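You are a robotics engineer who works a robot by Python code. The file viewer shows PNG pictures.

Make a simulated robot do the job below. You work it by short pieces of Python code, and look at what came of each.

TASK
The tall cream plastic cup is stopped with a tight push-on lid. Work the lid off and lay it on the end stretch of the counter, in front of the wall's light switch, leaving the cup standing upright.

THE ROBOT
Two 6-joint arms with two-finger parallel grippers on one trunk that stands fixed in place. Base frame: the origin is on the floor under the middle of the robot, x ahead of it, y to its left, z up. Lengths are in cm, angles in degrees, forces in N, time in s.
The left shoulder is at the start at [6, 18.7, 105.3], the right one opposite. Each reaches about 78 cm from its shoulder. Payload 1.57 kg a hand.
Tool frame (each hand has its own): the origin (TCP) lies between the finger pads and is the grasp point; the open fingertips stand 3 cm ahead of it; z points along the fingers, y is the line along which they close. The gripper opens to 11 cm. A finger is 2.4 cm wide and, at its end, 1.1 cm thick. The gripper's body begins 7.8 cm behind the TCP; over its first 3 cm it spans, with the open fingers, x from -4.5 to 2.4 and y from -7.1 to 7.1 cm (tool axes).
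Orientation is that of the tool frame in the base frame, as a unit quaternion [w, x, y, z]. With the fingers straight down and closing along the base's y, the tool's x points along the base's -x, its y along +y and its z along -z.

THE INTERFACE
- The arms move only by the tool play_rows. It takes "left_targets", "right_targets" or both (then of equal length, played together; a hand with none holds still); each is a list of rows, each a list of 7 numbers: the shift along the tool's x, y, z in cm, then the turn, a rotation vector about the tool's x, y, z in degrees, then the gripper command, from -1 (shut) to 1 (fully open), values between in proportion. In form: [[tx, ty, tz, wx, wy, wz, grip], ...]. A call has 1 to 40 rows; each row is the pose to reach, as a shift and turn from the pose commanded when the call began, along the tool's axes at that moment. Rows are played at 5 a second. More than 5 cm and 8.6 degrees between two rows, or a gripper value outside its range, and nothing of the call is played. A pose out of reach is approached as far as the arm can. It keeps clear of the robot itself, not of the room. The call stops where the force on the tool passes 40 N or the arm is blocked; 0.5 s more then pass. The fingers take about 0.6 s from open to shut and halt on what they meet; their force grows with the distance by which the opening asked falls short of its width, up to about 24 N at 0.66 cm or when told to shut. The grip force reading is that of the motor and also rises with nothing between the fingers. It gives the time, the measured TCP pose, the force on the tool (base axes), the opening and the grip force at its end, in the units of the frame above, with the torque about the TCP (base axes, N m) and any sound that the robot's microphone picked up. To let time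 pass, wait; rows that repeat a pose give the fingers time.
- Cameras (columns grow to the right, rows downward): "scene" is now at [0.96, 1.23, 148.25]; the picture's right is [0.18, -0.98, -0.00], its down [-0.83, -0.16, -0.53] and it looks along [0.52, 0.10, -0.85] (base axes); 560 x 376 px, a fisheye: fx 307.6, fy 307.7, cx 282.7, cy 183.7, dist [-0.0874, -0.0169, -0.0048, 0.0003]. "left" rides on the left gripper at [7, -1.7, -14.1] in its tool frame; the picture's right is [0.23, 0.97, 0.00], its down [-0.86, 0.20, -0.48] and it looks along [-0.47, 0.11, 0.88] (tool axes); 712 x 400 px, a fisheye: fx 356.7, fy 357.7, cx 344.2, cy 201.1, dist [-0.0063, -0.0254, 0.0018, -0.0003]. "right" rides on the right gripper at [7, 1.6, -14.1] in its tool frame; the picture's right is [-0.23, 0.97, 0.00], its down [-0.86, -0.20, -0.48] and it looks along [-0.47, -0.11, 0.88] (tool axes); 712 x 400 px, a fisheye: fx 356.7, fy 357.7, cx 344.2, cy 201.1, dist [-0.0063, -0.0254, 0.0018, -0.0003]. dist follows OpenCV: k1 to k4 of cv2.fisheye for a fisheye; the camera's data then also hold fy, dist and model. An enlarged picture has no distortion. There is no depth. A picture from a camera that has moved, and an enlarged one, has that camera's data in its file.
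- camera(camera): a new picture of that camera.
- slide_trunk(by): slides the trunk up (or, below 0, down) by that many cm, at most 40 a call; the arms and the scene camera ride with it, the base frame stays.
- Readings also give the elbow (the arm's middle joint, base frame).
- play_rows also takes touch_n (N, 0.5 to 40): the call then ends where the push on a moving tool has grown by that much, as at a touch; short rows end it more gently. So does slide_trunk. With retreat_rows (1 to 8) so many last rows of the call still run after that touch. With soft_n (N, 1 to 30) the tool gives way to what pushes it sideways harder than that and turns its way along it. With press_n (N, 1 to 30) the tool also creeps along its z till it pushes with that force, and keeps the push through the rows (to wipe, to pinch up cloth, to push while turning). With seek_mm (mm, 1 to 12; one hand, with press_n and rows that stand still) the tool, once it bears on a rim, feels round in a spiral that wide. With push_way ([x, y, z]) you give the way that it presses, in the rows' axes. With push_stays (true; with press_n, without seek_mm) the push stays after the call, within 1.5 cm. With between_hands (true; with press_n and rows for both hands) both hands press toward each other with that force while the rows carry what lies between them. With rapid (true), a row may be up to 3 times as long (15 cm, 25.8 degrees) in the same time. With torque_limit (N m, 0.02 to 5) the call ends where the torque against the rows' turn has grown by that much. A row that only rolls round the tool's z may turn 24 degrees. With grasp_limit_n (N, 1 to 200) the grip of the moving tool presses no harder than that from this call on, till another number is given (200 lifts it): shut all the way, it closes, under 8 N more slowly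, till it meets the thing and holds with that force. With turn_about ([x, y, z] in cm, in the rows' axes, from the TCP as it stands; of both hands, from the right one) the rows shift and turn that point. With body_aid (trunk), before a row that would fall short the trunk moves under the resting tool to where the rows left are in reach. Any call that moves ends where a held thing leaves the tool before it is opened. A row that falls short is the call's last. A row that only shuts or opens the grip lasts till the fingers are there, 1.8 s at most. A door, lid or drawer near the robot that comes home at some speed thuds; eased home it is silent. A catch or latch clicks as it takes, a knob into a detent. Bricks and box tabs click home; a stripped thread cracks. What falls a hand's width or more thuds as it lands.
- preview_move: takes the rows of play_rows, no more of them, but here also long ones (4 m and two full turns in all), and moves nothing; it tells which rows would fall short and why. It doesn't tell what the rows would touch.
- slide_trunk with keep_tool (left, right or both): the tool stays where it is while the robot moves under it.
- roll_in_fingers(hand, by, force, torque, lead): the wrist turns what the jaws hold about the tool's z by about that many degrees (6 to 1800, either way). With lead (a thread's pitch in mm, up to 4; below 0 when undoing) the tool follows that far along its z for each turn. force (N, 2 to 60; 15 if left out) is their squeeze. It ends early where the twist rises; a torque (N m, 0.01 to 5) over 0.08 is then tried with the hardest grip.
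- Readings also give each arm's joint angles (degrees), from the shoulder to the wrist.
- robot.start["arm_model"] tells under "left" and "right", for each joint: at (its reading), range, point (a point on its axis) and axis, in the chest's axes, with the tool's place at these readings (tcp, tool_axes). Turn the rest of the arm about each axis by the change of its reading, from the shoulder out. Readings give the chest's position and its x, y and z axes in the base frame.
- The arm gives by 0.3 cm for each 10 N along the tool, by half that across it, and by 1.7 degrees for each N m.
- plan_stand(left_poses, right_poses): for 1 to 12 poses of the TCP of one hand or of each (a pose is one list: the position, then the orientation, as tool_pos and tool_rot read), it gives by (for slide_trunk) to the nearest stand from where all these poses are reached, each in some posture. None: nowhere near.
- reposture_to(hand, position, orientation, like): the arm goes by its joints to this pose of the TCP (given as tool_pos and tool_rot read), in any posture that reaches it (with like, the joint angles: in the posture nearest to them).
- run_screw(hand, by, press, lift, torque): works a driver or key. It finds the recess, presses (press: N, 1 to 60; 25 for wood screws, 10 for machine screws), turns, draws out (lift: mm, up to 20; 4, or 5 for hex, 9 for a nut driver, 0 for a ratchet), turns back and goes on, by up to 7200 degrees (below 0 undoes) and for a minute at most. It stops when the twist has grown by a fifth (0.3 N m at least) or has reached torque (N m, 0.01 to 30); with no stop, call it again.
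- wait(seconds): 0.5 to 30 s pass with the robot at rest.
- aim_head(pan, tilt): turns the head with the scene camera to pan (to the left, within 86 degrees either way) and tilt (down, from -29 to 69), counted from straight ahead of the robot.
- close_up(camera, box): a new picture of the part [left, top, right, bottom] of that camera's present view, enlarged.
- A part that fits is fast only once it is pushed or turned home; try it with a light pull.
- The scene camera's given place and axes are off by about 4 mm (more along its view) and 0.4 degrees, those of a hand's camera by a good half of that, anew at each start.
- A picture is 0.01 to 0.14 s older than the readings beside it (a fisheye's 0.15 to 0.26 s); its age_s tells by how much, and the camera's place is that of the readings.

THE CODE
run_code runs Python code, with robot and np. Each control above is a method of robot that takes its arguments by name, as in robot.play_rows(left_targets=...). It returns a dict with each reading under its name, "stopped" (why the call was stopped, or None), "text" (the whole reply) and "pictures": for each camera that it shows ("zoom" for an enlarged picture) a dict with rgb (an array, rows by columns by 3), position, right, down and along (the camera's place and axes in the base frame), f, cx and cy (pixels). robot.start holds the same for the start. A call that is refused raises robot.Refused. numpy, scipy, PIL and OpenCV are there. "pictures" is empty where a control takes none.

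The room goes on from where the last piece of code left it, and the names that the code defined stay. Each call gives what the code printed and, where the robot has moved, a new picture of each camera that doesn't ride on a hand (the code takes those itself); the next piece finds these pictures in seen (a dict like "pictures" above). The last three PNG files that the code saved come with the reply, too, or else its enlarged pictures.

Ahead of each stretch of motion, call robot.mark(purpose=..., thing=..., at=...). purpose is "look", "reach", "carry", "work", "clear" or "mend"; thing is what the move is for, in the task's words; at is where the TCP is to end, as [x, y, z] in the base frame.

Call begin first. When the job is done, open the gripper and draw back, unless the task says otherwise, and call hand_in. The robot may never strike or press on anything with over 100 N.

Request:
begin()

```text
The code runs in /workdir/runs/start0.
clock: 0.0
left_tool_pos: [39.8, 8.37, 117.49]
left_tool_rot: [0.0, 0.0, 1.0, -0.001]
left_wrist_force: [-0.3, 0.1, 0.0]
left_wrist_torque: [0.04, 0.02, -0.01]
left_finger_gap: 11.0
left_grasp_force: 0.1
left_joint angles: [-16.9, 18.2, 0.0, 55.1, 0.1, 106.6, 17.0]
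left_elbow: [17.41, 15.1, 131.4]
right_tool_pos: [35.52, -19.96, 121.73]
right_tool_rot: [0.001, -0.001, 1.0, 0.0]
right_wrist_force: [-0.1, -0.3, -0.8]
right_wrist_torque: [-0.03, -0.01, 0.04]
right_finger_gap: 11.0
right_grasp_force: 0.1
right_joint angles: [2.4, 8.8, 0.0, 57.7, 0.0, 113.5, -2.4]
right_elbow: [13.68, -19.23, 133.32]
trunk travel left (down, up): [-58.1, 40.9]
chest position: [0.08, -0.05, 105.28]
chest axes: [[1.0, 0.0004, -0.0009], [-0.0004, 1.0, 0.0003], [0.0009, -0.0003, 1.0]]
head pan, tilt: [10.6, 58.0]
at 0 s; pictures: scene
```

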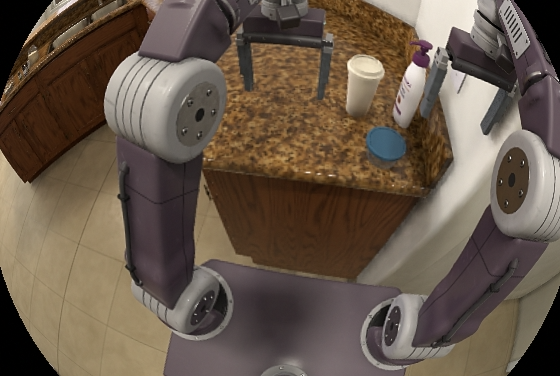

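```python
from PIL import Image
import cv2
print(robot.start.keys())
print(robot.start['arm_model'])
def save(p,name,scale=1):
    im=Image.fromarray(p['rgb'])
    if scale!=1: im=im.resize((int(im.width*scale),int(im.height*scale)),Image.LANCZOS)
    im.save(name)
P0={}
for c in ['scene','left','right']:
    r=robot.camera(camera=c)
    p=r['pictures'][c]; P0[c]=p
    print(c,{k:v for k,v in p.items() if k!='rgb'})
    save(p,c+'.png',2)
```

```text
dict_keys(['stopped', 'text', 'clock', 'left_tool_pos', 'left_tool_rot', 'left_wrist_force', 'left_wrist_torque', 'left_finger_gap', 'left_grasp_force', 'left_joint angles', 'left_elbow', 'right_tool_pos', 'right_tool_rot', 'right_wrist_force', 'right_wrist_torque', 'right_finger_gap', 'right_grasp_force', 'right_joint angles', 'right_elbow', 'trunk travel left (down, up)', 'chest position', 'chest axes', 'head pan, tilt', 'pictures', 'arm_model'])
{'left': {'at': [-16.92, 18.25, 0.0, 55.1, 0.07, 106.61, 16.97], 'range': [[-129.0, 129.0], [-18.0, 155.0], [0.0, 0.0], [2.0, 147.0], [-164.0, 164.0], [-55.0, 115.0], [-172.0, 172.0]], 'point': [[5.92, 18.76, -9.97], [5.91, 18.77, 0.03], [8.47, 17.99, 8.18], [17.48, 15.25, 26.13], [23.93, 13.29, 31.64], [39.59, 8.52, 36.55], [39.6, 8.51, 29.55]], 'axis': [[-0.0009, 0.0003, 1.0], [0.2911, 0.9567, 0.0], [0.0, 0.0, 0.0], [0.2911, 0.9567, 0.0], [-0.9163, 0.2788, -0.2875], [0.2914, 0.9566, -0.0013], [-0.0013, 0.0017, 1.0]], 'slides': [False, False, False, False, False, False, False], 'tcp': [39.62, 8.48, 12.25], 'tool_axes': [[-1.0, -0.0004, -0.0013], [-0.0004, 1.0, -0.0017], [0.0013, -0.0017, -1.0]]}, 'right': {'at': [2.38, 8.76, 0.0, 57.69, 0.0, 113.55, -2.37], 'range': [[-129.0, 129.0], [-18.0, 155.0], [0.0, 0.0], [2.0, 147.0], [-164.0, 164.0], [-55.0, 115.0], [-172.0, 172.0]], 'point':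 [[5.92, -18.71, -9.96], [5.91, -18.71, 0.04], [7.21, -18.76, 8.52], [13.53, -19.02, 27.78], [19.56, -19.26, 34.06], [35.2, -19.91, 40.9], [35.21, -19.91, 33.9]], 'axis': [[0.0009, -0.0003, -1.0], [0.0415, 0.9991, -0.0003], [0.0, 0.0, 0.0], [0.0415, 0.9991, -0.0003], [0.9156, -0.0379, 0.4004], [0.0414, 0.9991, -0.0002], [0.0009, -0.0002, -1.0]], 'slides': [False, False, False, False, False, False, False], 'tcp': [35.23, -19.92, 16.6], 'tool_axes': [[-1.0, 0.0001, -0.0009], [0.0001, 1.0, -0.0002], [0.0009, -0.0002, -1.0]]}}
scene {'position': array([  0.96,   1.23, 148.25]), 'right': array([ 1.840e-01, -9.829e-01, -4.000e-04]), 'down': array([-0.834 , -0.1559, -0.5292]), 'along': array([ 0.5201,  0.0978, -0.8485]), 'f': 307.6, 'cx': 282.7, 'cy': 183.7, 'fy': 307.7, 'dist': array([-0.0874, -0.0169, -0.0048,  0.0003]), 'model': 'fisheye', 'age_s': 0.199}
left {'position': array([ 32.83,   6.95, 131.55]), 'right': array([-2.285e-01,  9.736e-01,  2.000e-04]), 'down': array([0.8554, 0.2006, 0.4776]), 'along': array([ 0.465 ,  0.1093, -0.8785]), 'f': 356.7, 'cx': 344.2, 'cy': 201.1, 'fy': 357.7, 'dist': array([-0.0063, -0.0254,  0.0018, -0.0003]), 'model': 'fisheye', 'age_s': 0.212}
right {'position': array([ 28.46, -18.27, 135.94]), 'right': array([2.274e-01, 9.738e-01, 9.000e-04]), 'down': array([ 0.8554, -0.2002,  0.4779]), 'along': array([ 0.4655, -0.1079, -0.8785]), 'f': 356.7, 'cx': 344.2, 'cy': 201.1, 'fy': 357.7, 'dist': array([-0.0063, -0.0254,  0.0018, -0.0003]), 'model': 'fisheye', 'age_s': 0.221}
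at 0 s; pictures: scene.png, left.png, right.png
```

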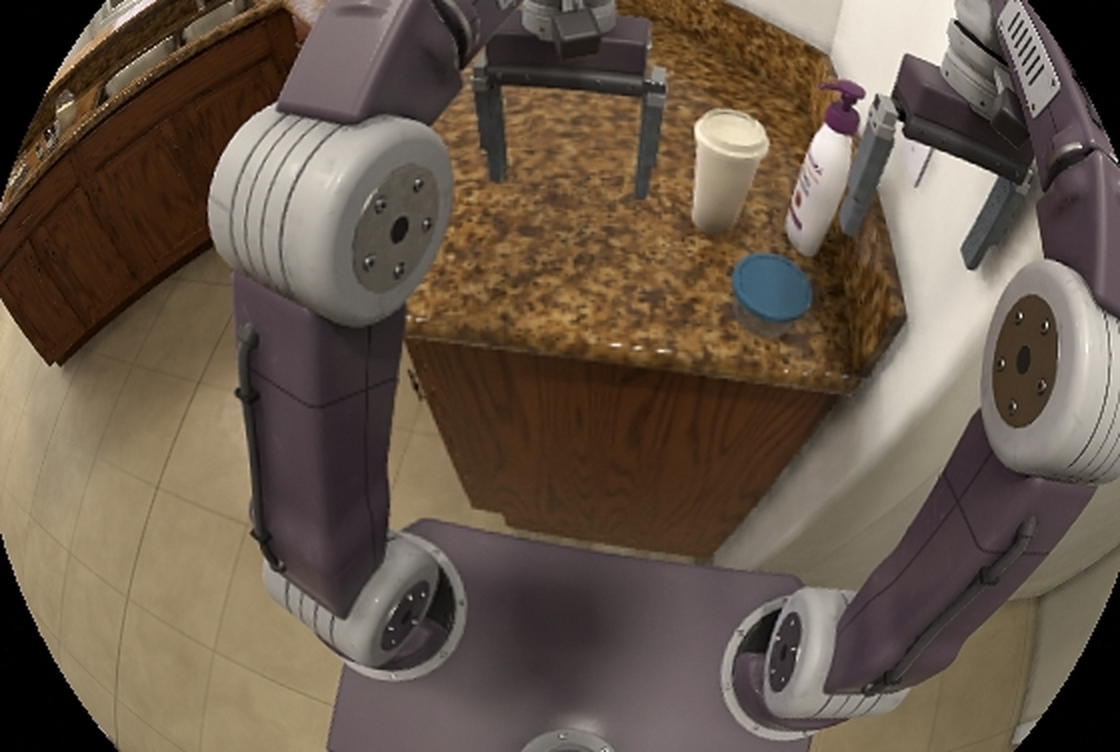

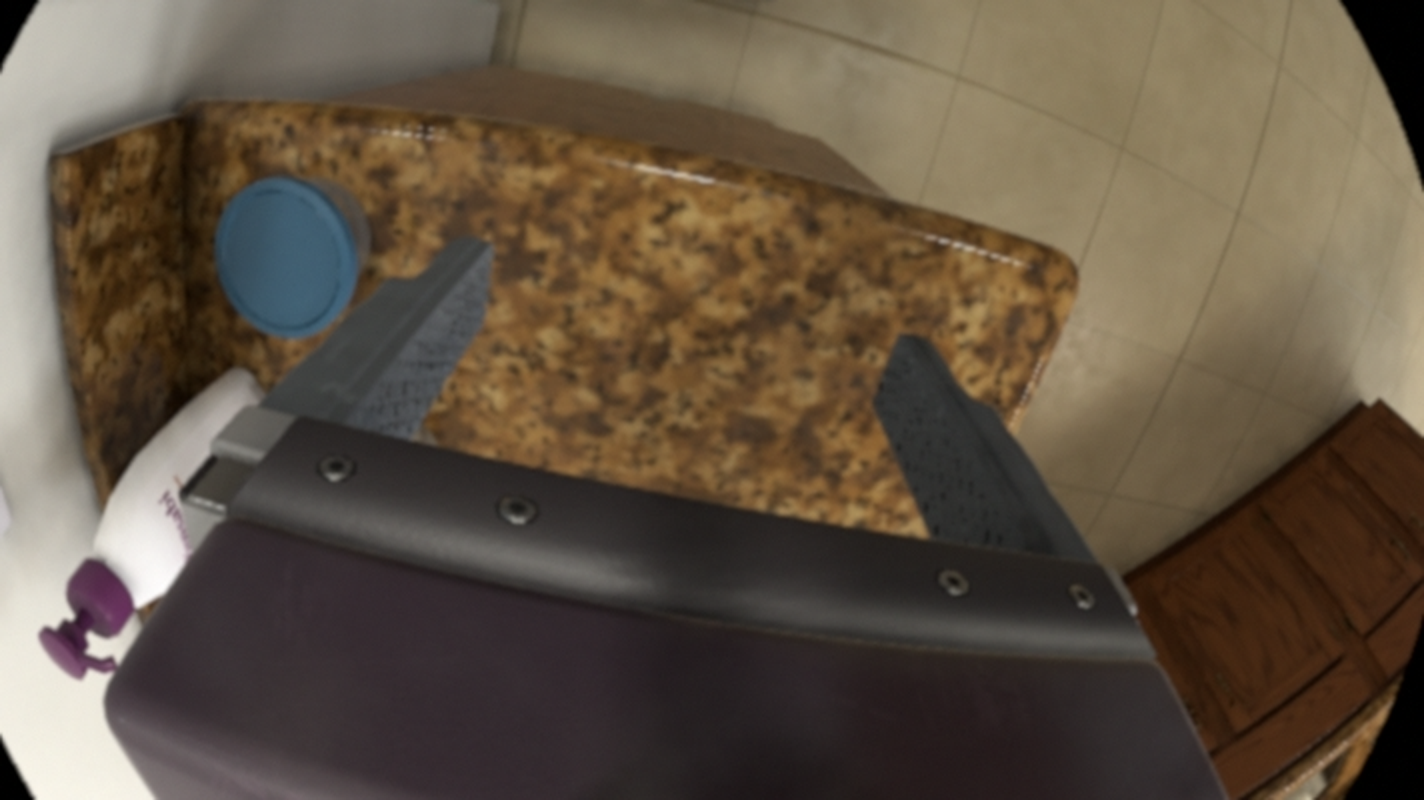

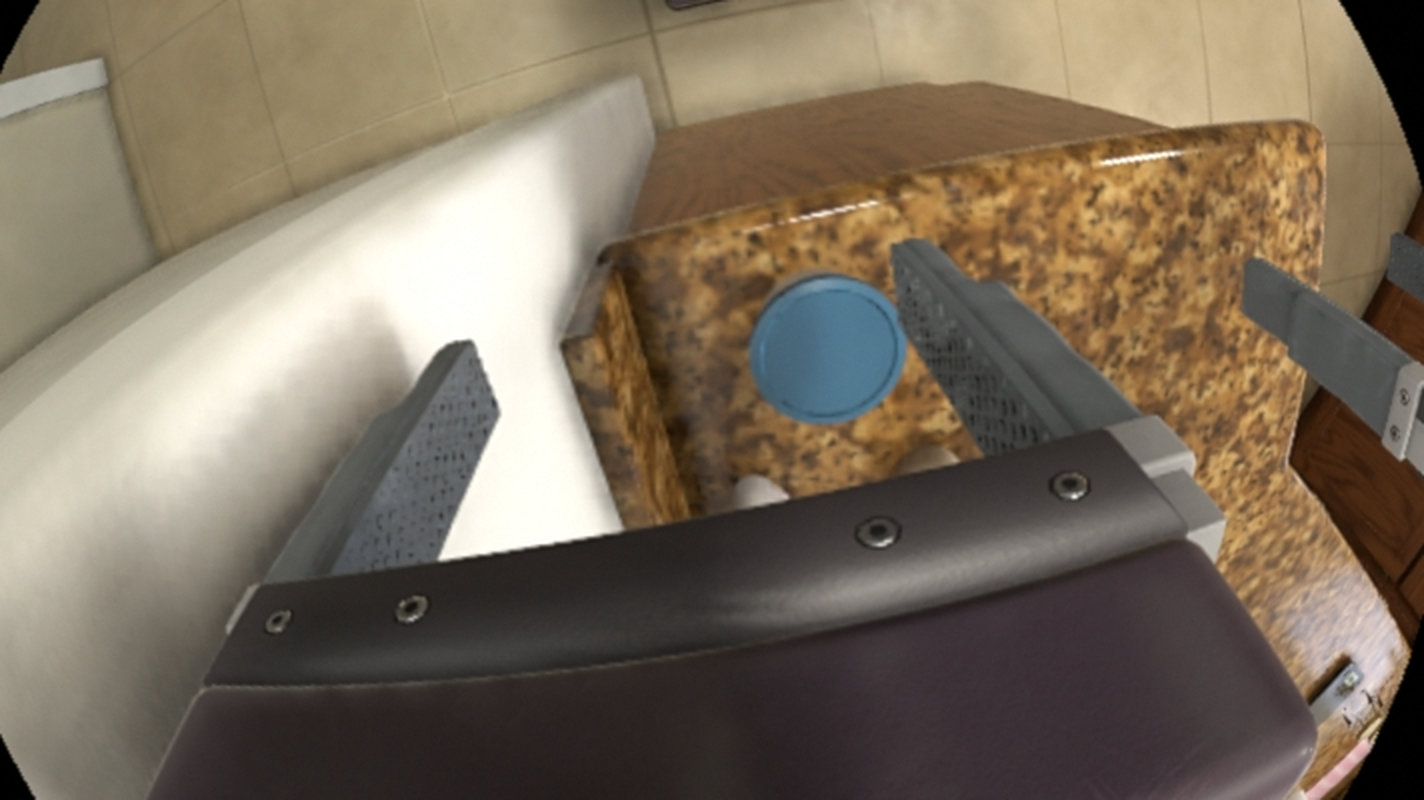

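```python
Z={}
def zoom(cam,box,name):
    r=robot.close_up(camera=cam,box=box)
    p=r['pictures']['zoom']; Z[name]=p
    print(name,p['rgb'].shape,{k:v for k,v in p.items() if k!='rgb'})
    save(p,name+'.png')
    return p
zoom('scene',[325,45,405,125],'cup0')
zoom('scene',[330,10,510,190],'wall0')
zoom('scene',[190,0,470,220],'all0')
```

```text
cup0 (560, 560, 3) {'position': array([  0.96,   1.23, 148.25]), 'right': array([ 1.840e-01, -9.829e-01, -4.000e-04]), 'down': array([-0.834 , -0.1559, -0.5292]), 'along': array([ 0.5201,  0.0978, -0.8485]), 'f': 1624.8, 'cx': -221.4, 'cy': 877.1, 'age_s': 0.199}
wall0 (560, 560, 3) {'position': array([  0.96,   1.23, 148.25]), 'right': array([ 1.840e-01, -9.829e-01, -4.000e-04]), 'down': array([-0.834 , -0.1559, -0.5292]), 'along': array([ 0.5201,  0.0978, -0.8485]), 'f': 436.7, 'cx': -68.1, 'cy': 513.6, 'age_s': 0.199}
all0 (560, 560, 3) {'position': array([  0.96,   1.23, 148.25]), 'right': array([ 1.840e-01, -9.829e-01, -4.000e-04]), 'down': array([-0.834 , -0.1559, -0.5292]), 'along': array([ 0.5201,  0.0978, -0.8485]), 'f': 411.4, 'cx': 156.8, 'cy': 448.0, 'age_s': 0.199}
at 0 s; pictures: cup0.png, wall0.png, all0.png
```

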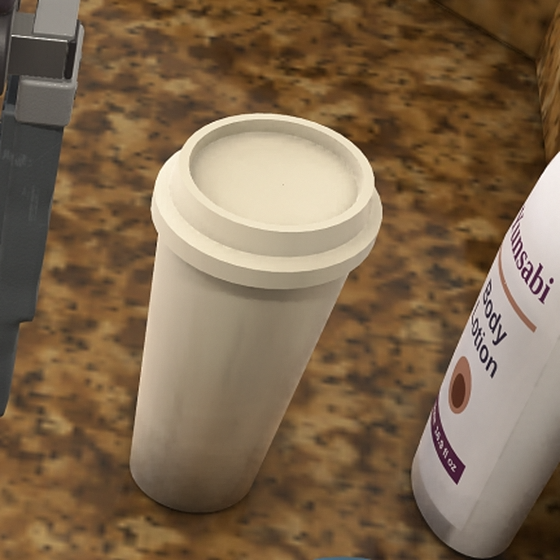

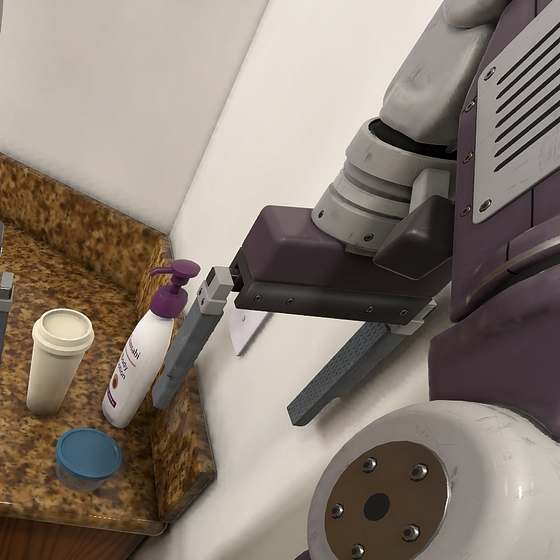

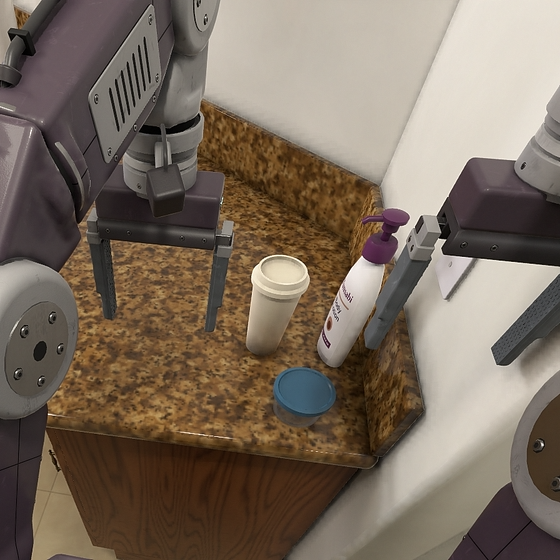

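```python
from scipy.spatial.transform import Rotation as Rot, Slerp
from scipy.optimize import least_squares
def ray(p,u,v):
    fy=p.get('fy',p['f'])
    x=(u-p['cx'])/p['f']; y=(v-p['cy'])/fy
    if p.get('model')=='fisheye':
        k=p['dist']; td=np.hypot(x,y); t=td
        for i in range(30):
            f=t*(1+k[0]*t**2+k[1]*t**4+k[2]*t**6+k[3]*t**8)-td
            df=1+3*k[0]*t**2+5*k[1]*t**4+7*k[2]*t**6+9*k[3]*t**8
            t-=f/df
        d=np.array([x/td*np.sin(t),y/td*np.sin(t),np.cos(t)])
    else:
        d=np.array([x,y,1.]); d/=np.linalg.norm(d)
    return d[0]*np.array(p['right'])+d[1]*np.array(p['down'])+d[2]*np.array(p['along'])
def proj(p,X):
    X=np.atleast_2d(np.array(X,float))-p['position']
    x=X@p['right'];y=X@p['down'];z=X@p['along']
    fy=p.get('fy',p['f'])
    if p.get('model')=='fisheye':
        k=p['dist']; r=np.hypot(x,y)+1e-12; t=np.arctan2(r,z)
        td=t*(1+k[0]*t**2+k[1]*t**4+k[2]*t**6+k[3]*t**8)
        return np.stack([p['cx']+p['f']*td*x/r,p['cy']+fy*td*y/r],1)
    return np.stack([p['cx']+p['f']*x/z,p['cy']+fy*y/z],1)
def tri(obs):
    A=np.zeros((3,3));b=np.zeros(3)
    for p,u,v in obs:
        d=ray(p,u,v);d/=np.linalg.norm(d);M=np.eye(3)-np.outer(d,d);A+=M;b+=M@p['position']
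    X=np.linalg.solve(A,b)
    return X,[np.round(proj(p,X)[0]-[u,v],1) for p,u,v in obs]
def onz(p,u,v,z):
    d=ray(p,u,v); return p['position']+d*(z-p['position'][2])/d[2]
np.set_printoptions(precision=2,suppress=True)
S,L,R=P0['scene'],P0['left'],P0['right']
print('blue',tri([(S,772/2,287/2),(L,287/2,257/2),(R,828/2,349/2)]))
print('splash top near corner',tri([(Z['all0'],424,411),(L,52/2,155/2),(R,562/2,342/2)]))
print('splash bottom corner',tri([(Z['all0'],374,456),(L,185/2,115/2),(R,618/2,260/2)]))
print('counter corner',tri([(L,1075/2,262/2),(R,1318/2,125/2)]))
print('pump',tri([(Z['all0'],396,215),(L,62/2,653/2)]))
zoom('right',[340,110,520,290],'r0')
zoom('left',[0,30,260,290],'l0')
zoom('scene',[430,50,490,110],'sw0')
```

```text
blue (array([ 47.99, -13.91,  95.86]), [array([-1.7,  0.8]), array([-3.2,  1.5]), array([-0.4, -0.1])])
splash top near corner (array([ 41.08, -28.01, 102.89]), [array([-4.1,  1.3]), array([-2.4,  1.5]), array([-1.8,  0.2])])
splash bottom corner (array([ 40.85, -26.23,  90.99]), [array([-5.1,  0.1]), array([-2.7,  0.4]), array([-2.7,  0.3])])
counter corner (array([38.17, 33.62, 91.97]), [array([ 0.2, -0.4]), array([-0. ,  0.3])])
pump (array([ 64.38, -21.06, 116.19]), [array([-1. ,  2.8]), array([-0.7,  2.8])])
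r0 (712, 712, 3) {'position': array([ 28.46, -18.27, 135.94]), 'right': array([0.23, 0.97, 0.  ]), 'down': array([ 0.86, -0.2 ,  0.48]), 'along': array([ 0.47, -0.11, -0.88]), 'f': 1258.8, 'cx': 15.1, 'cy': 360.4, 'age_s': 0.221}
l0 (712, 712, 3) {'position': array([ 32.83,   6.95, 131.55]), 'right': array([-0.23,  0.97,  0.  ]), 'down': array([0.86, 0.2 , 0.48]), 'along': array([ 0.47,  0.11, -0.88]), 'f': 278.1, 'cx': 596.1, 'cy': 596.1, 'age_s': 0.212}
sw0 (560, 560, 3) {'position': array([  0.96,   1.23, 148.25]), 'right': array([ 0.18, -0.98, -0.  ]), 'down': array([-0.83, -0.16, -0.53]), 'along': array([ 0.52,  0.1 , -0.85]), 'f': 1256.6, 'cx': -690.7, 'cy': 855.4, 'age_s': 0.199}
at 0 s; pictures: r0.png, l0.png, sw0.png
```

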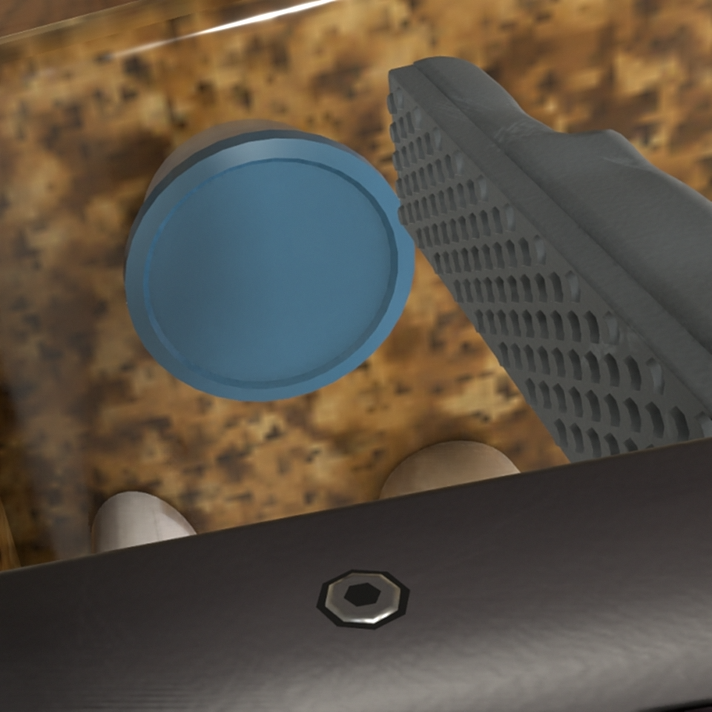

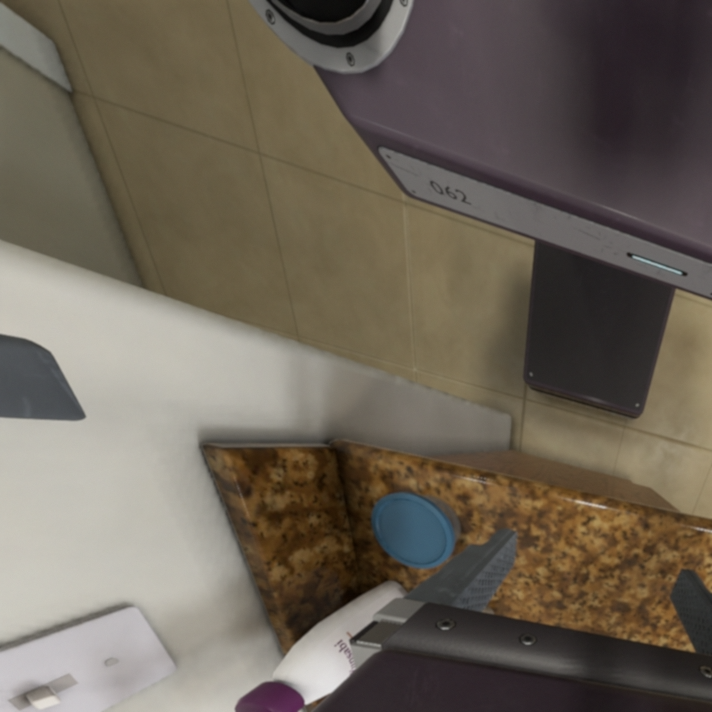

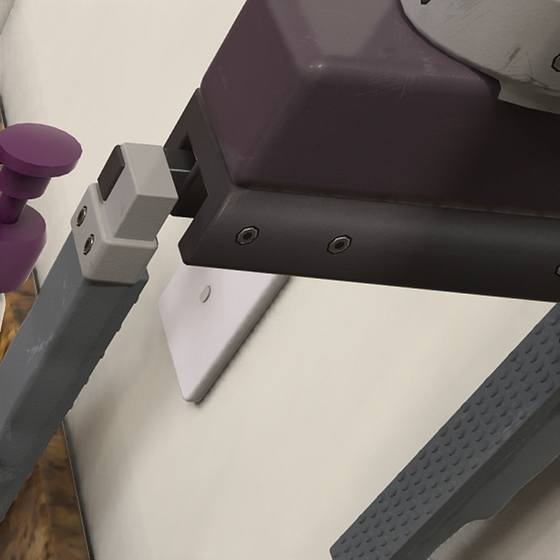

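```python
print('switch near-low corner',tri([(Z['sw0'],193,401),(Z['l0'],135,606)]))
print('switch far-low corner',tri([(Z['sw0'],158,300),(Z['l0'],177,668)]))
print('switch screw',tri([(Z['sw0'],205,294),(Z['l0'],111,662)]))
c=Z['cup0']
Image.fromarray(c['rgb']).resize((1400,1400),Image.LANCZOS).save('cup0b.png')
zoom('scene',[340,50,390,90],'lid0')
Image.fromarray(Z['lid0']['rgb']).resize((1120,1120),Image.LANCZOS).save('lid0.png')
```

```text
switch near-low corner (array([ 53.66, -28.54, 111.45]), [array([-4.9,  7.2]), array([-4.8,  3.1])])
switch far-low corner (array([ 60.58, -28.06, 111.65]), [array([-4.5,  8.1]), array([-4.2,  3.6])])
switch screw (array([ 57.13, -28.05, 114.38]), [array([-3.1,  5.7]), array([-3.6,  2.7])])
lid0 (560, 560, 3) {'position': array([  0.96,   1.23, 148.25]), 'right': array([ 0.18, -0.98, -0.  ]), 'down': array([-0.83, -0.16, -0.53]), 'along': array([ 0.52,  0.1 , -0.85]), 'f': 2089.1, 'cx': -349.7, 'cy': 1144.3, 'age_s': 0.199}
at 0 s; pictures: cup0b.png, lid0.png
```

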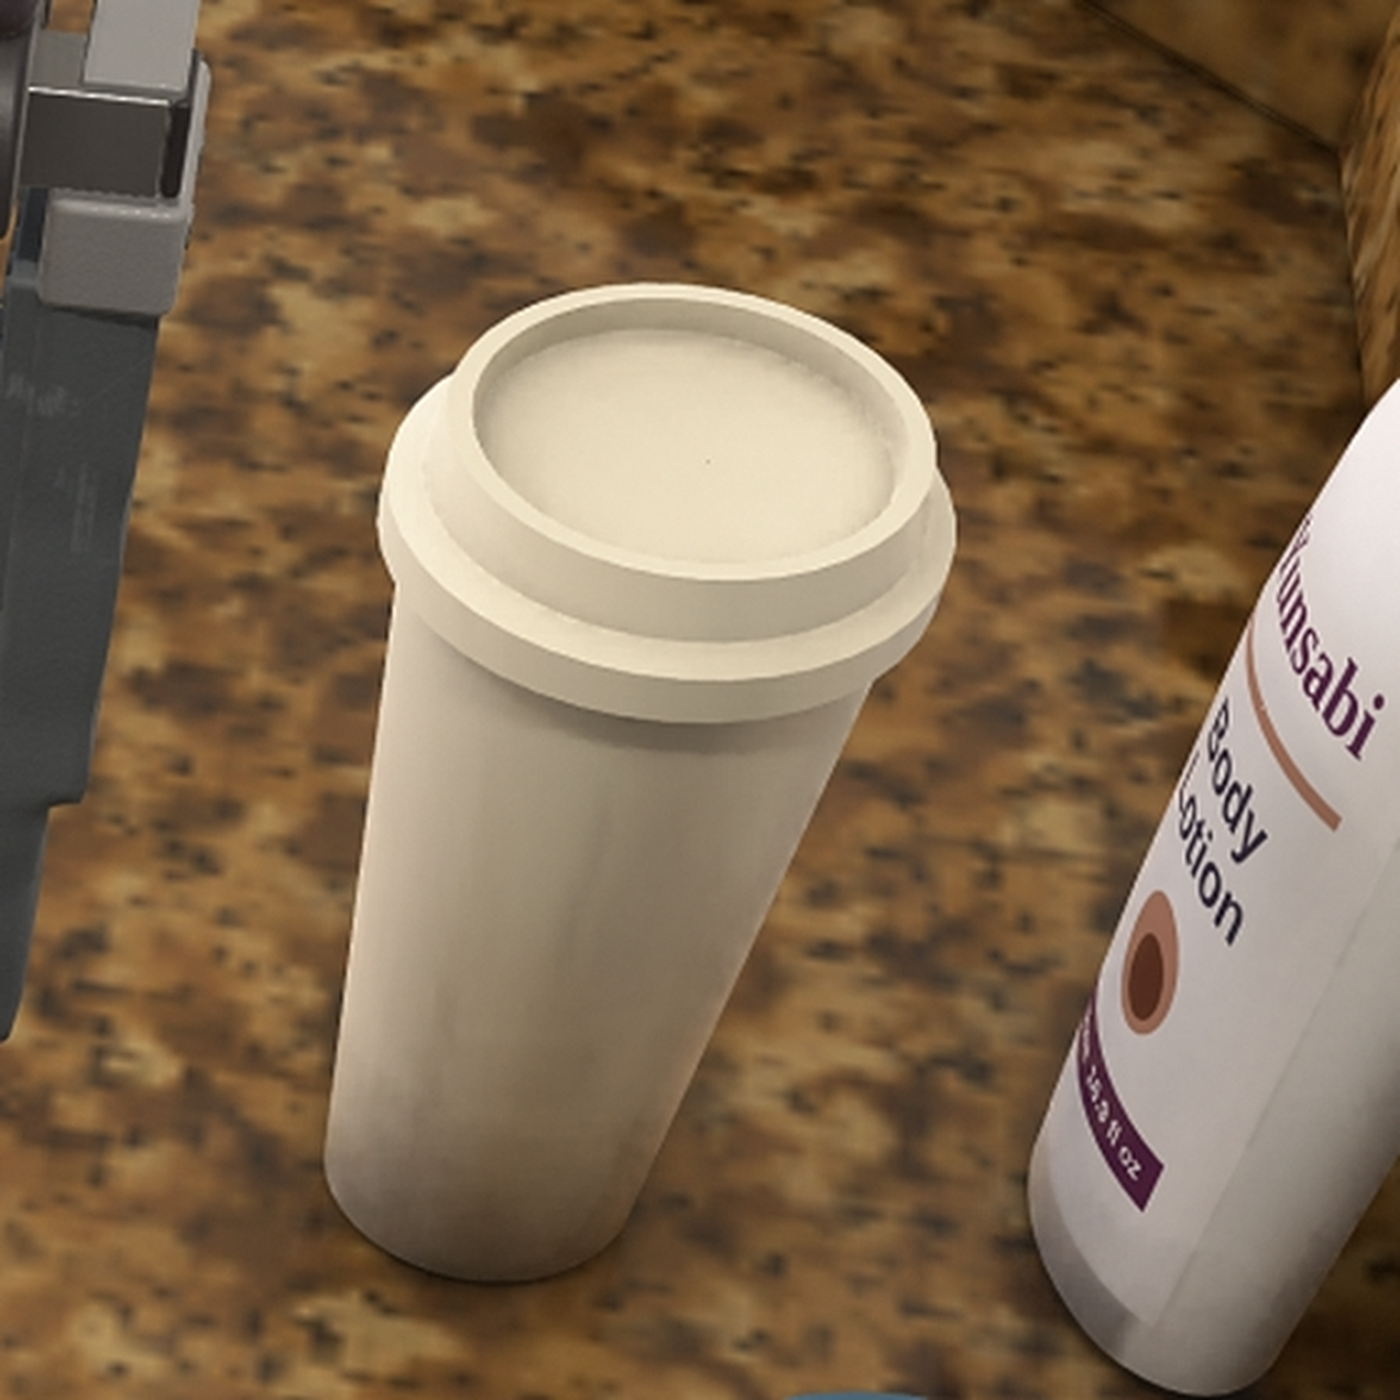

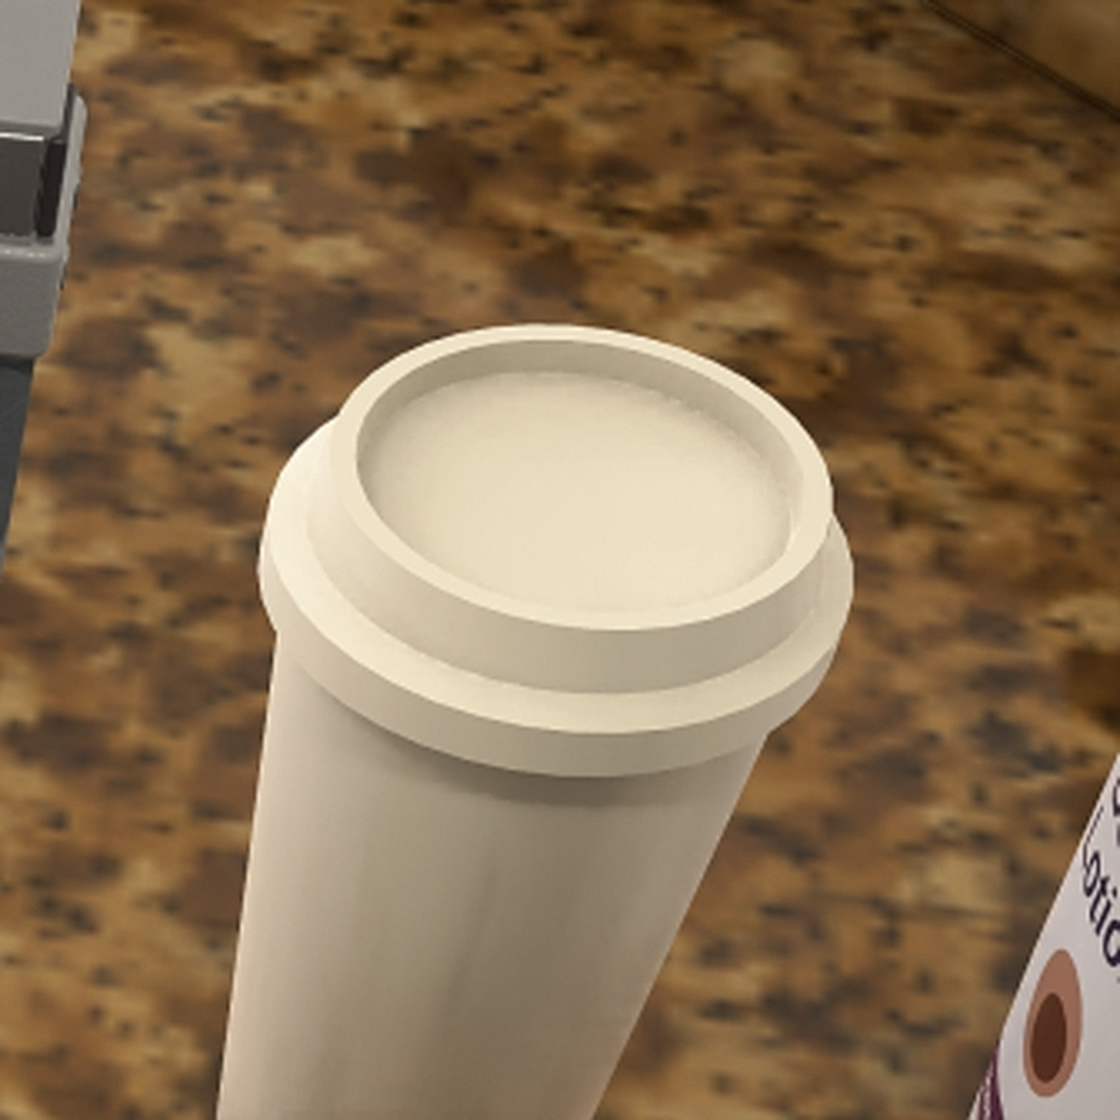

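```python
c=Z['cup0']
def s(pts,k): return [((u+.5)/k-.5,(v+.5)/k-.5) for u,v in pts]
base=s([(325,1170),(335,1205),(370,1245),(430,1272),(500,1281),(560,1272),(605,1248)],2.5)
top=s([(455,380),(500,325),(580,291),(660,283),(760,298),(860,350),(922,420),(935,475),(900,535),(820,572),(730,580),(620,560),(520,508),(465,445)],2.5)
skt=s([(384,480),(410,410),(400,545),(460,605),(560,657),(700,681),(820,667),(910,622),(950,560),(955,520)],2.5)
skb=s([(395,582),(460,650),(560,700),(700,723),(800,712),(875,682)],2.5)
ringb=s([(425,480),(460,545),(560,613),(700,642),(800,632),(880,598)],2.5)
def circ(p,pts,z):
    Q=np.array([onz(p,u,v,z)[:2] for u,v in pts])
    f=lambda a:np.linalg.norm(Q-a[:2],axis=1)-a[2]
    r=least_squares(f,[*Q.mean(0),3]); return r.x,np.abs(r.fun).max()
for zc in [91,91.5,92]:
    def res(a):
        out=[]
        for pts,z,r in [(base,zc,a[2]),(top,a[3],a[4]),(skt,a[5],a[6]),(skb,a[7],a[6]),(ringb,a[5],a[8])]:
            Q=np.array([onz(c,u,v,z)[:2] for u,v in pts]); out+=list(np.linalg.norm(Q-a[:2],axis=1)-r)
        return out
    r=least_squares(res,[62,-10,3,108,3.5,107,4,106,3.6]); print(zc,r.x,np.abs(r.fun).max())
    print('  right cam base',circ(Z['r0'],[(381,495),(392,470),(420,449),(460,441),(495,450),(520,473)],zc))
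def ortho(p,z,x0=30,x1=100,y0=-35,y1=45,k=10):
    xs=np.arange(x1,x0,-1/k); ys=np.arange(y1,y0,-1/k)
    X,Y=np.meshgrid(xs,ys,indexing='ij')
    uv=proj(p,np.stack([X.ravel(),Y.ravel(),np.full(X.size,z)],1)).astype(np.float32)
    return cv2.remap(p['rgb'],uv[:,0].reshape(X.shape),uv[:,1].reshape(X.shape),cv2.INTER_CUBIC)
def grid(im,x0=30,x1=100,y0=-35,y1=45,k=10):
    im=im.copy()
    for x in range(int(np.ceil(x0/10))*10,x1,10):
        cv2.line(im,(0,int((x1-x)*k)),(im.shape[1],int((x1-x)*k)),(0,255,255),1); cv2.putText(im,str(x),(2,int((x1-x)*k)-2),0,.5,(255,255,255))
    for y in range(int(np.ceil(y0/10))*10,y1,10):
        cv2.line(im,(int((y1-y)*k),0),(int((y1-y)*k),im.shape[0]),(0,255,255),1); cv2.putText(im,str(y),(int((y1-y)*k)+2,14),0,.5,(255,255,255))
    return im
Image.fromarray(grid(ortho(Z['all0'],91.5))).save('o1.png')
Image.fromarray(grid(ortho(R,91.5))).save('o2.png')
Image.fromarray(grid(ortho(L,91.5))).save('o3.png')
```

```text
91 [ 63.1   -7.72   3.01 107.33   3.87 106.05   4.7  105.25   3.86] 0.16811203697367105
  right cam base (array([63.28, -7.07,  3.08]), np.float64(0.07503978902097863))
91.5 [ 62.56  -7.64   2.98 107.69   3.83 106.42   4.66 105.62   3.83] 0.16664382863855742
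  right cam base (array([62.89, -7.19,  3.04]), np.float64(0.07420490050216433))
92 [ 62.02  -7.56   2.96 108.04   3.8  106.79   4.61 106.     3.79] 0.16517560134265485
  right cam base (array([62.51, -7.32,  3.01]), np.float64(0.07337001189031422))
at 0 s; pictures: o1.png, o2.png, o3.png
```

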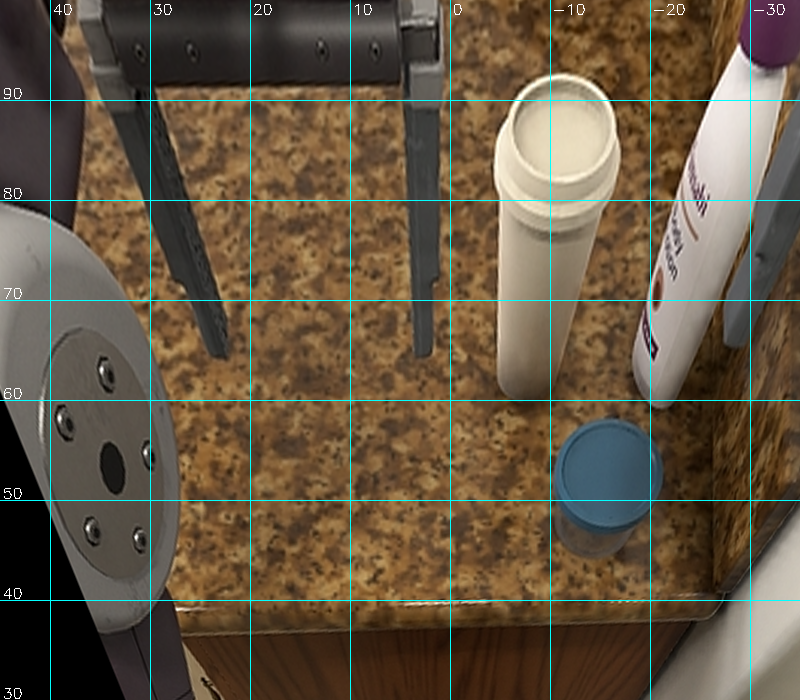

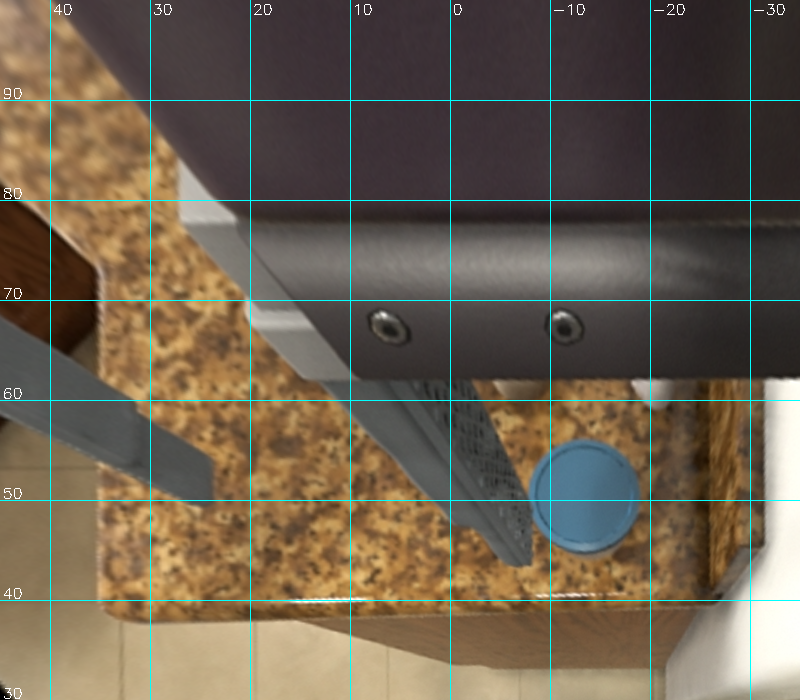

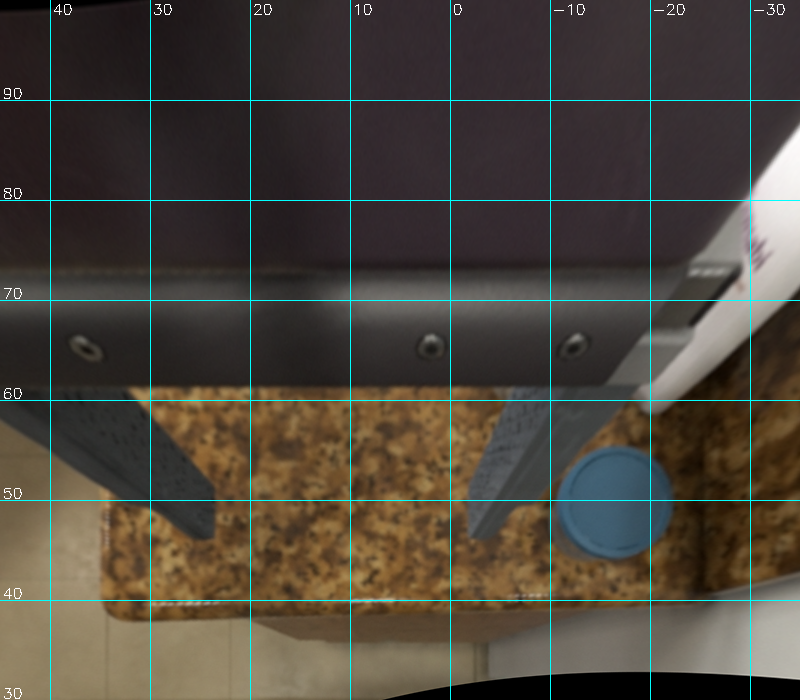

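```python
def g(im): 
    a=cv2.cvtColor(im,cv2.COLOR_RGB2GRAY).astype(np.float32); return cv2.GaussianBlur(a,(0,0),1.5)-cv2.GaussianBlur(a,(0,0),15)
for z in [90.5,91,91.5,92]:
    kw=dict(x0=43,x1=56,y0=8,y1=22,k=20)
    a,b,cc=[g(ortho(p,z,**kw)) for p in (L,R,Z['all0'])]
    w=cv2.createHanningWindow(a.shape[::-1],cv2.CV_32F)
    print(z,np.array(cv2.phaseCorrelate(a.copy(),b.copy(),w)[0])/20,np.array(cv2.phaseCorrelate(a.copy(),cc.copy(),w)[0])/20)
zoom('scene',[220,0,350,110],'lg0')
zoom('scene',[380,30,450,135],'bot0')
zoom('right',[580,90,712,280],'r1')
```

```text
90.5 [-0.53 -0.09] [ 0.06 -0.6 ]
91 [-0.25 -0.06] [ 0.01 -0.45]
91.5 [-0.   -0.06] [ 0.34 -0.04]
92 [ 0.11 -0.18] [0.35 0.01]
lg0 (560, 560, 3) {'position': array([  0.96,   1.23, 148.25]), 'right': array([ 0.18, -0.98, -0.  ]), 'down': array([-0.83, -0.16, -0.53]), 'along': array([ 0.52,  0.1 , -0.85]), 'f': 1079.2, 'cx': 269.5, 'cy': 808.6, 'age_s': 0.199}
bot0 (560, 560, 3) {'position': array([  0.96,   1.23, 148.25]), 'right': array([ 0.18, -0.98, -0.  ]), 'down': array([-0.83, -0.16, -0.53]), 'along': array([ 0.52,  0.1 , -0.85]), 'f': 1095.4, 'cx': -308.2, 'cy': 743.3, 'age_s': 0.199}
r1 (712, 712, 3) {'position': array([ 28.46, -18.27, 135.94]), 'right': array([0.23, 0.97, 0.  ]), 'down': array([ 0.86, -0.2 ,  0.48]), 'along': array([ 0.47, -0.11, -0.88]), 'f': 278.5, 'cx': 114.6, 'cy': 597.1, 'age_s': 0.221}
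at 0 s; pictures: lg0.png, bot0.png, r1.png
```

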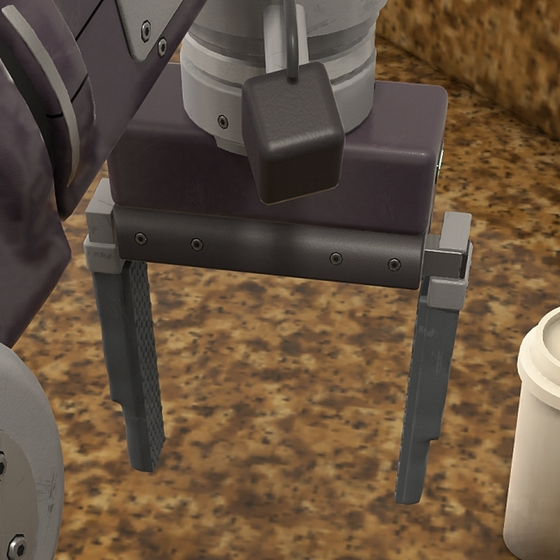

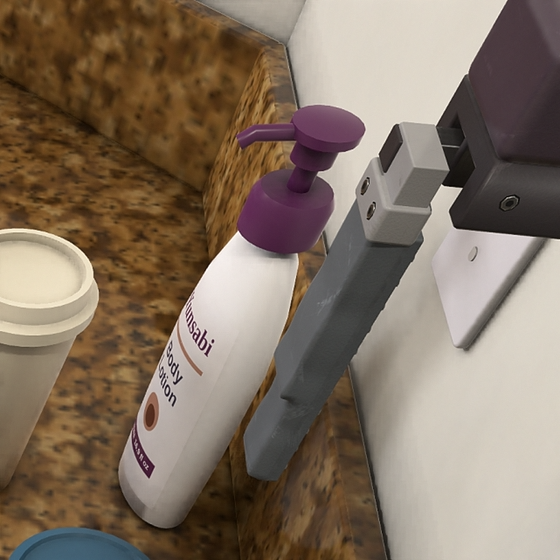

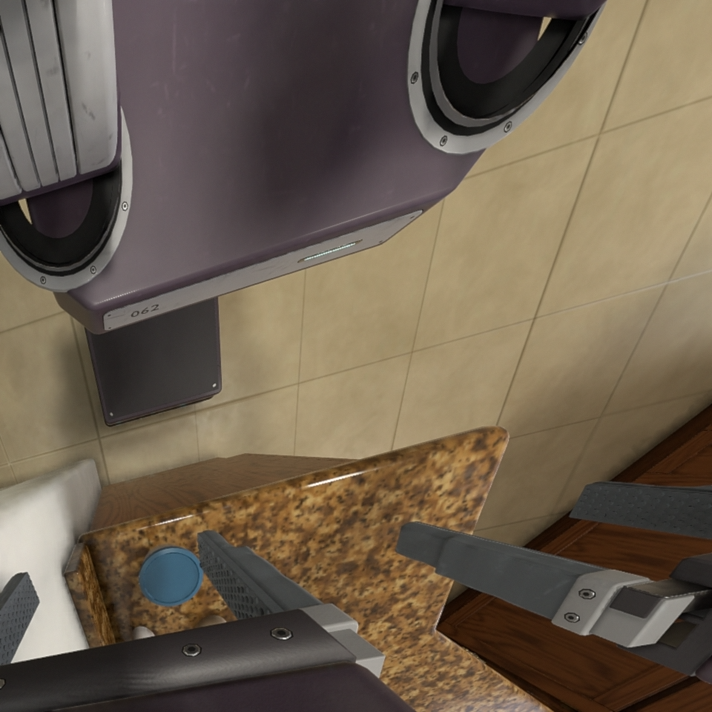

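```python
def q2R(q): return Rot.from_quat([q[1],q[2],q[3],q[0]]).as_matrix()
def R2q(M): q=Rot.from_matrix(M).as_quat(); return [q[3],q[0],q[1],q[2]]
st=robot.start
def pose(r,h): return np.array(r[h+'_tool_pos'],float),q2R(r[h+'_tool_rot'])
def on_tool_plane(p,u,v,T,ax,val):
    o=T[1].T@(p['position']-T[0]); d=T[1].T@ray(p,u,v); return o+d*(val-o[ax])/d[ax]
TR=pose(st,'right');TL=pose(st,'left')
print('right -y finger tip corners',[on_tool_plane(R,u/2,v/2,TR,1,-5.5) for u,v in [(470,342),(500,410),(438,560),(328,575)]])
print('right +y finger tip corners',[on_tool_plane(Z['r0'],u,v,TR,1,5.5) for u,v in [(389,70),(400,222),(568,460),(712,420)]])
print('left finger from right cam',[on_tool_plane(Z['r1'],u,v,TL,1,-6.6) for u,v in [(410,522),(408,558),(590,567),(553,620)]])
print('nozzle',onz(Z['bot0'],240,140,115.2),'pump top',onz(Z['bot0'],329,123,116.2))
print('cam housing',[on_tool_plane(Z['lg0'],u,v,TL,2,zz) for u,v,zz in [(265,203,-13.4),(340,185,-13.4),(255,150,-16),(340,135,-16)]])
def ori(head,pitch):
    h=np.radians(head);p=np.radians(pitch)
    z=np.array([np.cos(h)*np.cos(p),np.sin(h)*np.cos(p),-np.sin(p)]); y=np.array([-np.sin(h),np.cos(h),0]); return np.stack([np.cross(y,z),y,z],1)
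AM=st['arm_model']
def fk(h,q,chest):
    m=AM[h]; Rm=np.eye(3); t=np.zeros(3); pts=[]
    for i in range(7):
        a=np.array(m['axis'][i]);p=np.array(m['point'][i]); pts.append(Rm@p+t+chest)
        if np.linalg.norm(a)<.5: continue
        Ri=Rot.from_rotvec(a/np.linalg.norm(a)*np.radians(q[i]-m['at'][i])).as_matrix()
        t=t+Rm@(p-Ri@p); Rm=Rm@Ri
    return Rm@np.array(m['tcp'])+t+chest, Rm@np.array(m['tool_axes']).T, np.array(pts)
def ik(h,pos,Rm,chest,q0=None):
    m=AM[h]; idx=[0,1,3,4,5,6]; q0=np.array(m['at'] if q0 is None else q0,float); rg=np.array(m['range'])[idx]
    def f(x):
        q=np.zeros(7);q[idx]=x;p,M,_=fk(h,q,chest); return np.r_[p-pos,20*Rot.from_matrix(M@Rm.T).as_rotvec()]
    r=least_squares(f,np.clip(q0[idx],rg[:,0]+.01,rg[:,1]-.01),bounds=(rg[:,0],rg[:,1])); q=np.zeros(7);q[idx]=r.x
    return q,np.linalg.norm(r.fun)
ch0=np.array(st['chest position'])
cup=np.array([62.8,-7.3])
np.set_printoptions(precision=1,suppress=True,linewidth=200)
for dz in [0,10,18]:
    ch=ch0+[0,0,dz]
    for hd,pt in [(-25,20),(-35,20),(-50,20),(-35,30)]:
        q,e=ik('left',np.r_[cup,99],ori(hd,pt),ch); print(dz,'L',hd,pt,q,round(e,2))
    for hd,pt in [(10,55),(-10,55),(10,65),(-10,65),(0,72),(-15,72)]:
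        M=ori(hd,pt)
        for z in [105.5,111]:
            q,e=ik('right',np.r_[cup,z]-3*M[:,2],M,ch); print(dz,'R',hd,pt,z,q,round(e,2))
np.set_printoptions(precision=2,suppress=True,linewidth=200)
```

```text
right -y finger tip corners [array([ 1.33, -5.5 ,  2.37]), array([-0.88, -5.5 ,  2.6 ]), array([-1.  , -5.5 , -3.58]), array([ 1.35, -5.5 , -6.69])]
right +y finger tip corners [array([1.44, 5.5 , 2.33]), array([-0.88,  5.5 ,  2.54]), array([-0.9 ,  5.5 , -3.67]), array([ 1.33,  5.5 , -6.49])]
left finger from right cam [array([ 1.6 , -6.6 ,  2.16]), array([-1.05, -6.6 ,  1.57]), array([ 1.65, -6.6 , -6.62]), array([-1.38, -6.6 , -6.51])]
nozzle [ 64.51 -17.05 115.2 ] pump top [ 65.14 -21.28 116.2 ]
cam housing [array([  7.77,  -1.21, -13.4 ]), array([  6.42,  -3.21, -13.4 ]), array([ 10.01,  -1.38, -16.  ]), array([  8.87,  -3.45, -16.  ])]
0 L -25 20 [-24.4  40.9   0.  100.1  -1.2 -30.9   0.8] 0.0
0 L -35 20 [-18.7  41.8   0.   98.2 -29.2 -32.6  19.5] 0.0
0 L -50 20 [ -11.4   46.1    0.    89.1  115.5   40.4 -137.3] 0.0
0 L -35 30 [ -19.4   39.8    0.    91.4  126.4   16.8 -135.6] 0.0
0 R 10 55 105.5 [-11.9  29.5   0.   69.7  -1.5  45.9   2.6] 0.0
0 R 10 55 111 [-11.9  30.8   0.   55.   -1.3  59.3   2.2] 0.0
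0 R -10 55 105.5 [-18.9  33.1   0.   63.5 -20.1  53.6  36.6] 0.0
0 R -10 55 111 [-18.9  35.5   0.   46.8 -17.5  67.2  31.3] 0.0
0 R 10 65 105.5 [-11.7  42.7   0.   40.8  -0.8  71.6   1.8] 0.0
0 R 10 65 111 [-11.7  50.    0.   14.2  -0.7  88.9   1.6] 0.88
0 R -10 65 105.5 [-16.5  47.8   0.   30.9 -11.1  78.8  26.5] 0.0
0 R -10 65 111 [-16.5  50.5   0.   14.2 -10.9  89.5  23.8] 1.41
0 R 0 72 105.5 [-13.3  55.4   0.   14.2  -4.1  89.9  12.5] 1.31
0 R 0 72 111 [-13.4  50.3   0.   14.2  -4.2  91.1  12.2] 3.09
0 R -15 72 105.5 [-15.7  55.7   0.   14.2  -9.2  90.5  28.8] 1.78
0 R -15 72 111 [-15.8  50.6   0.   14.2  -9.4  91.7  28. ] 3.55
10 L -25 20 [-24.4  56.3   0.   97.7  -0.9 -43.9   0.4] 0.0
10 L -35 20 [-18.7  56.9   0.   95.8 -22.2 -44.2  10.6] 0.0
10 L -50 20 [ -11.4   60.4    0.    86.6  126.2   46.6 -152.1] 0.0
10 L -35 30 [-19.4  53.1   0.   92.  -30.4 -27.4  19.6] 0.0
10 R 10 55 105.5 [-11.9  34.    0.   85.2  -2.5  25.9   3.8] 0.0
10 R 10 55 111 [-11.9  30.6   0.   78.   -1.8  36.4   3. ] 0.0
10 R -10 55 105.5 [-18.9  36.9   0.   79.9 -28.7  35.2  48.5] 0.0
10 R -10 55 111 [-18.9  33.9   0.   72.4 -23.2  44.6  41.3] 0.0
10 R 10 65 105.5 [-11.7  41.5   0.   65.8  -1.   47.7   2.2] 0.0
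10 R 10 65 111 [-11.7  40.5   0.   55.2  -0.8  59.3   2. ] 0.0
10 R -10 65 105.5 [-16.5  44.1   0.   61.  -13.6  53.1  32.6] 0.0
10 R -10 65 111 [-16.5  43.7   0.   49.3 -12.   64.9  29.5] 0.0
10 R 0 72 105.5 [-13.3  51.3   0.   44.4  -4.4  66.9  14.4] 0.0
10 R 0 72 111 [-13.3  59.8   0.   14.2  -4.1  88.3  12.8] 0.06
10 R -15 72 105.5 [-15.7  55.    0.   37.1  -9.5  72.6  32.3] 0.0
10 R -15 72 111 [-15.7  60.1   0.   14.2  -9.1  88.9  29.4] 0.55
18 L -25 20 [-24.4  70.3   0.   90.   -0.8 -50.2   0.3] 0.0
18 L -35 20 [-18.7  70.8   0.   88.1 -20.1 -49.9   7.6] 0.0
18 L -50 20 [ -11.4   73.9    0.    78.5  130.1   49.9 -157.8] 0.0
18 L -35 30 [-19.4  65.9   0.   86.7 -24.5 -34.1  12.7] 0.0
18 R 10 55 105.5 [-11.9  41.8   0.   90.8  -5.   12.5   6.5] 0.0
18 R 10 55 111 [-11.9  36.1   0.   87.5  -3.   21.5   4.3] 0.0
18 R -10 55 105.5 [-18.9  44.3   0.   85.7 -42.2  24.3  63.9] 0.0
18 R -10 55 111 [-18.9  38.9   0.   82.3 -32.1  31.4  52.5] 0.0
18 R 10 65 105.5 [-11.7  47.    0.   74.1  -1.3  33.9   2.7] 0.0
18 R 10 65 111 [-11.7  42.8   0.   69.2  -1.1  43.1   2.4] 0.0
18 R -10 65 105.5 [-16.5  49.2   0.   69.8 -17.2  39.7  37.7] 0.0
18 R -10 65 111 [-16.5  45.2   0.   64.6 -14.6  48.5  34.1] 0.0
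18 R 0 72 105.5 [-13.3  54.    0.   57.2  -5.2  51.4  16. ] 0.0
18 R 0 72 111 [-13.3  51.4   0.   49.8  -4.6  61.4  14.9] 0.0
18 R -15 72 105.5 [-15.7  56.5   0.   52.2 -10.9  56.2  35.5] 0.0
18 R -15 72 111 [-15.7  54.5   0.   43.7  -9.9  66.5  33.4] 0.0
at 0 s; pictures: none, as the robot has not moved
```

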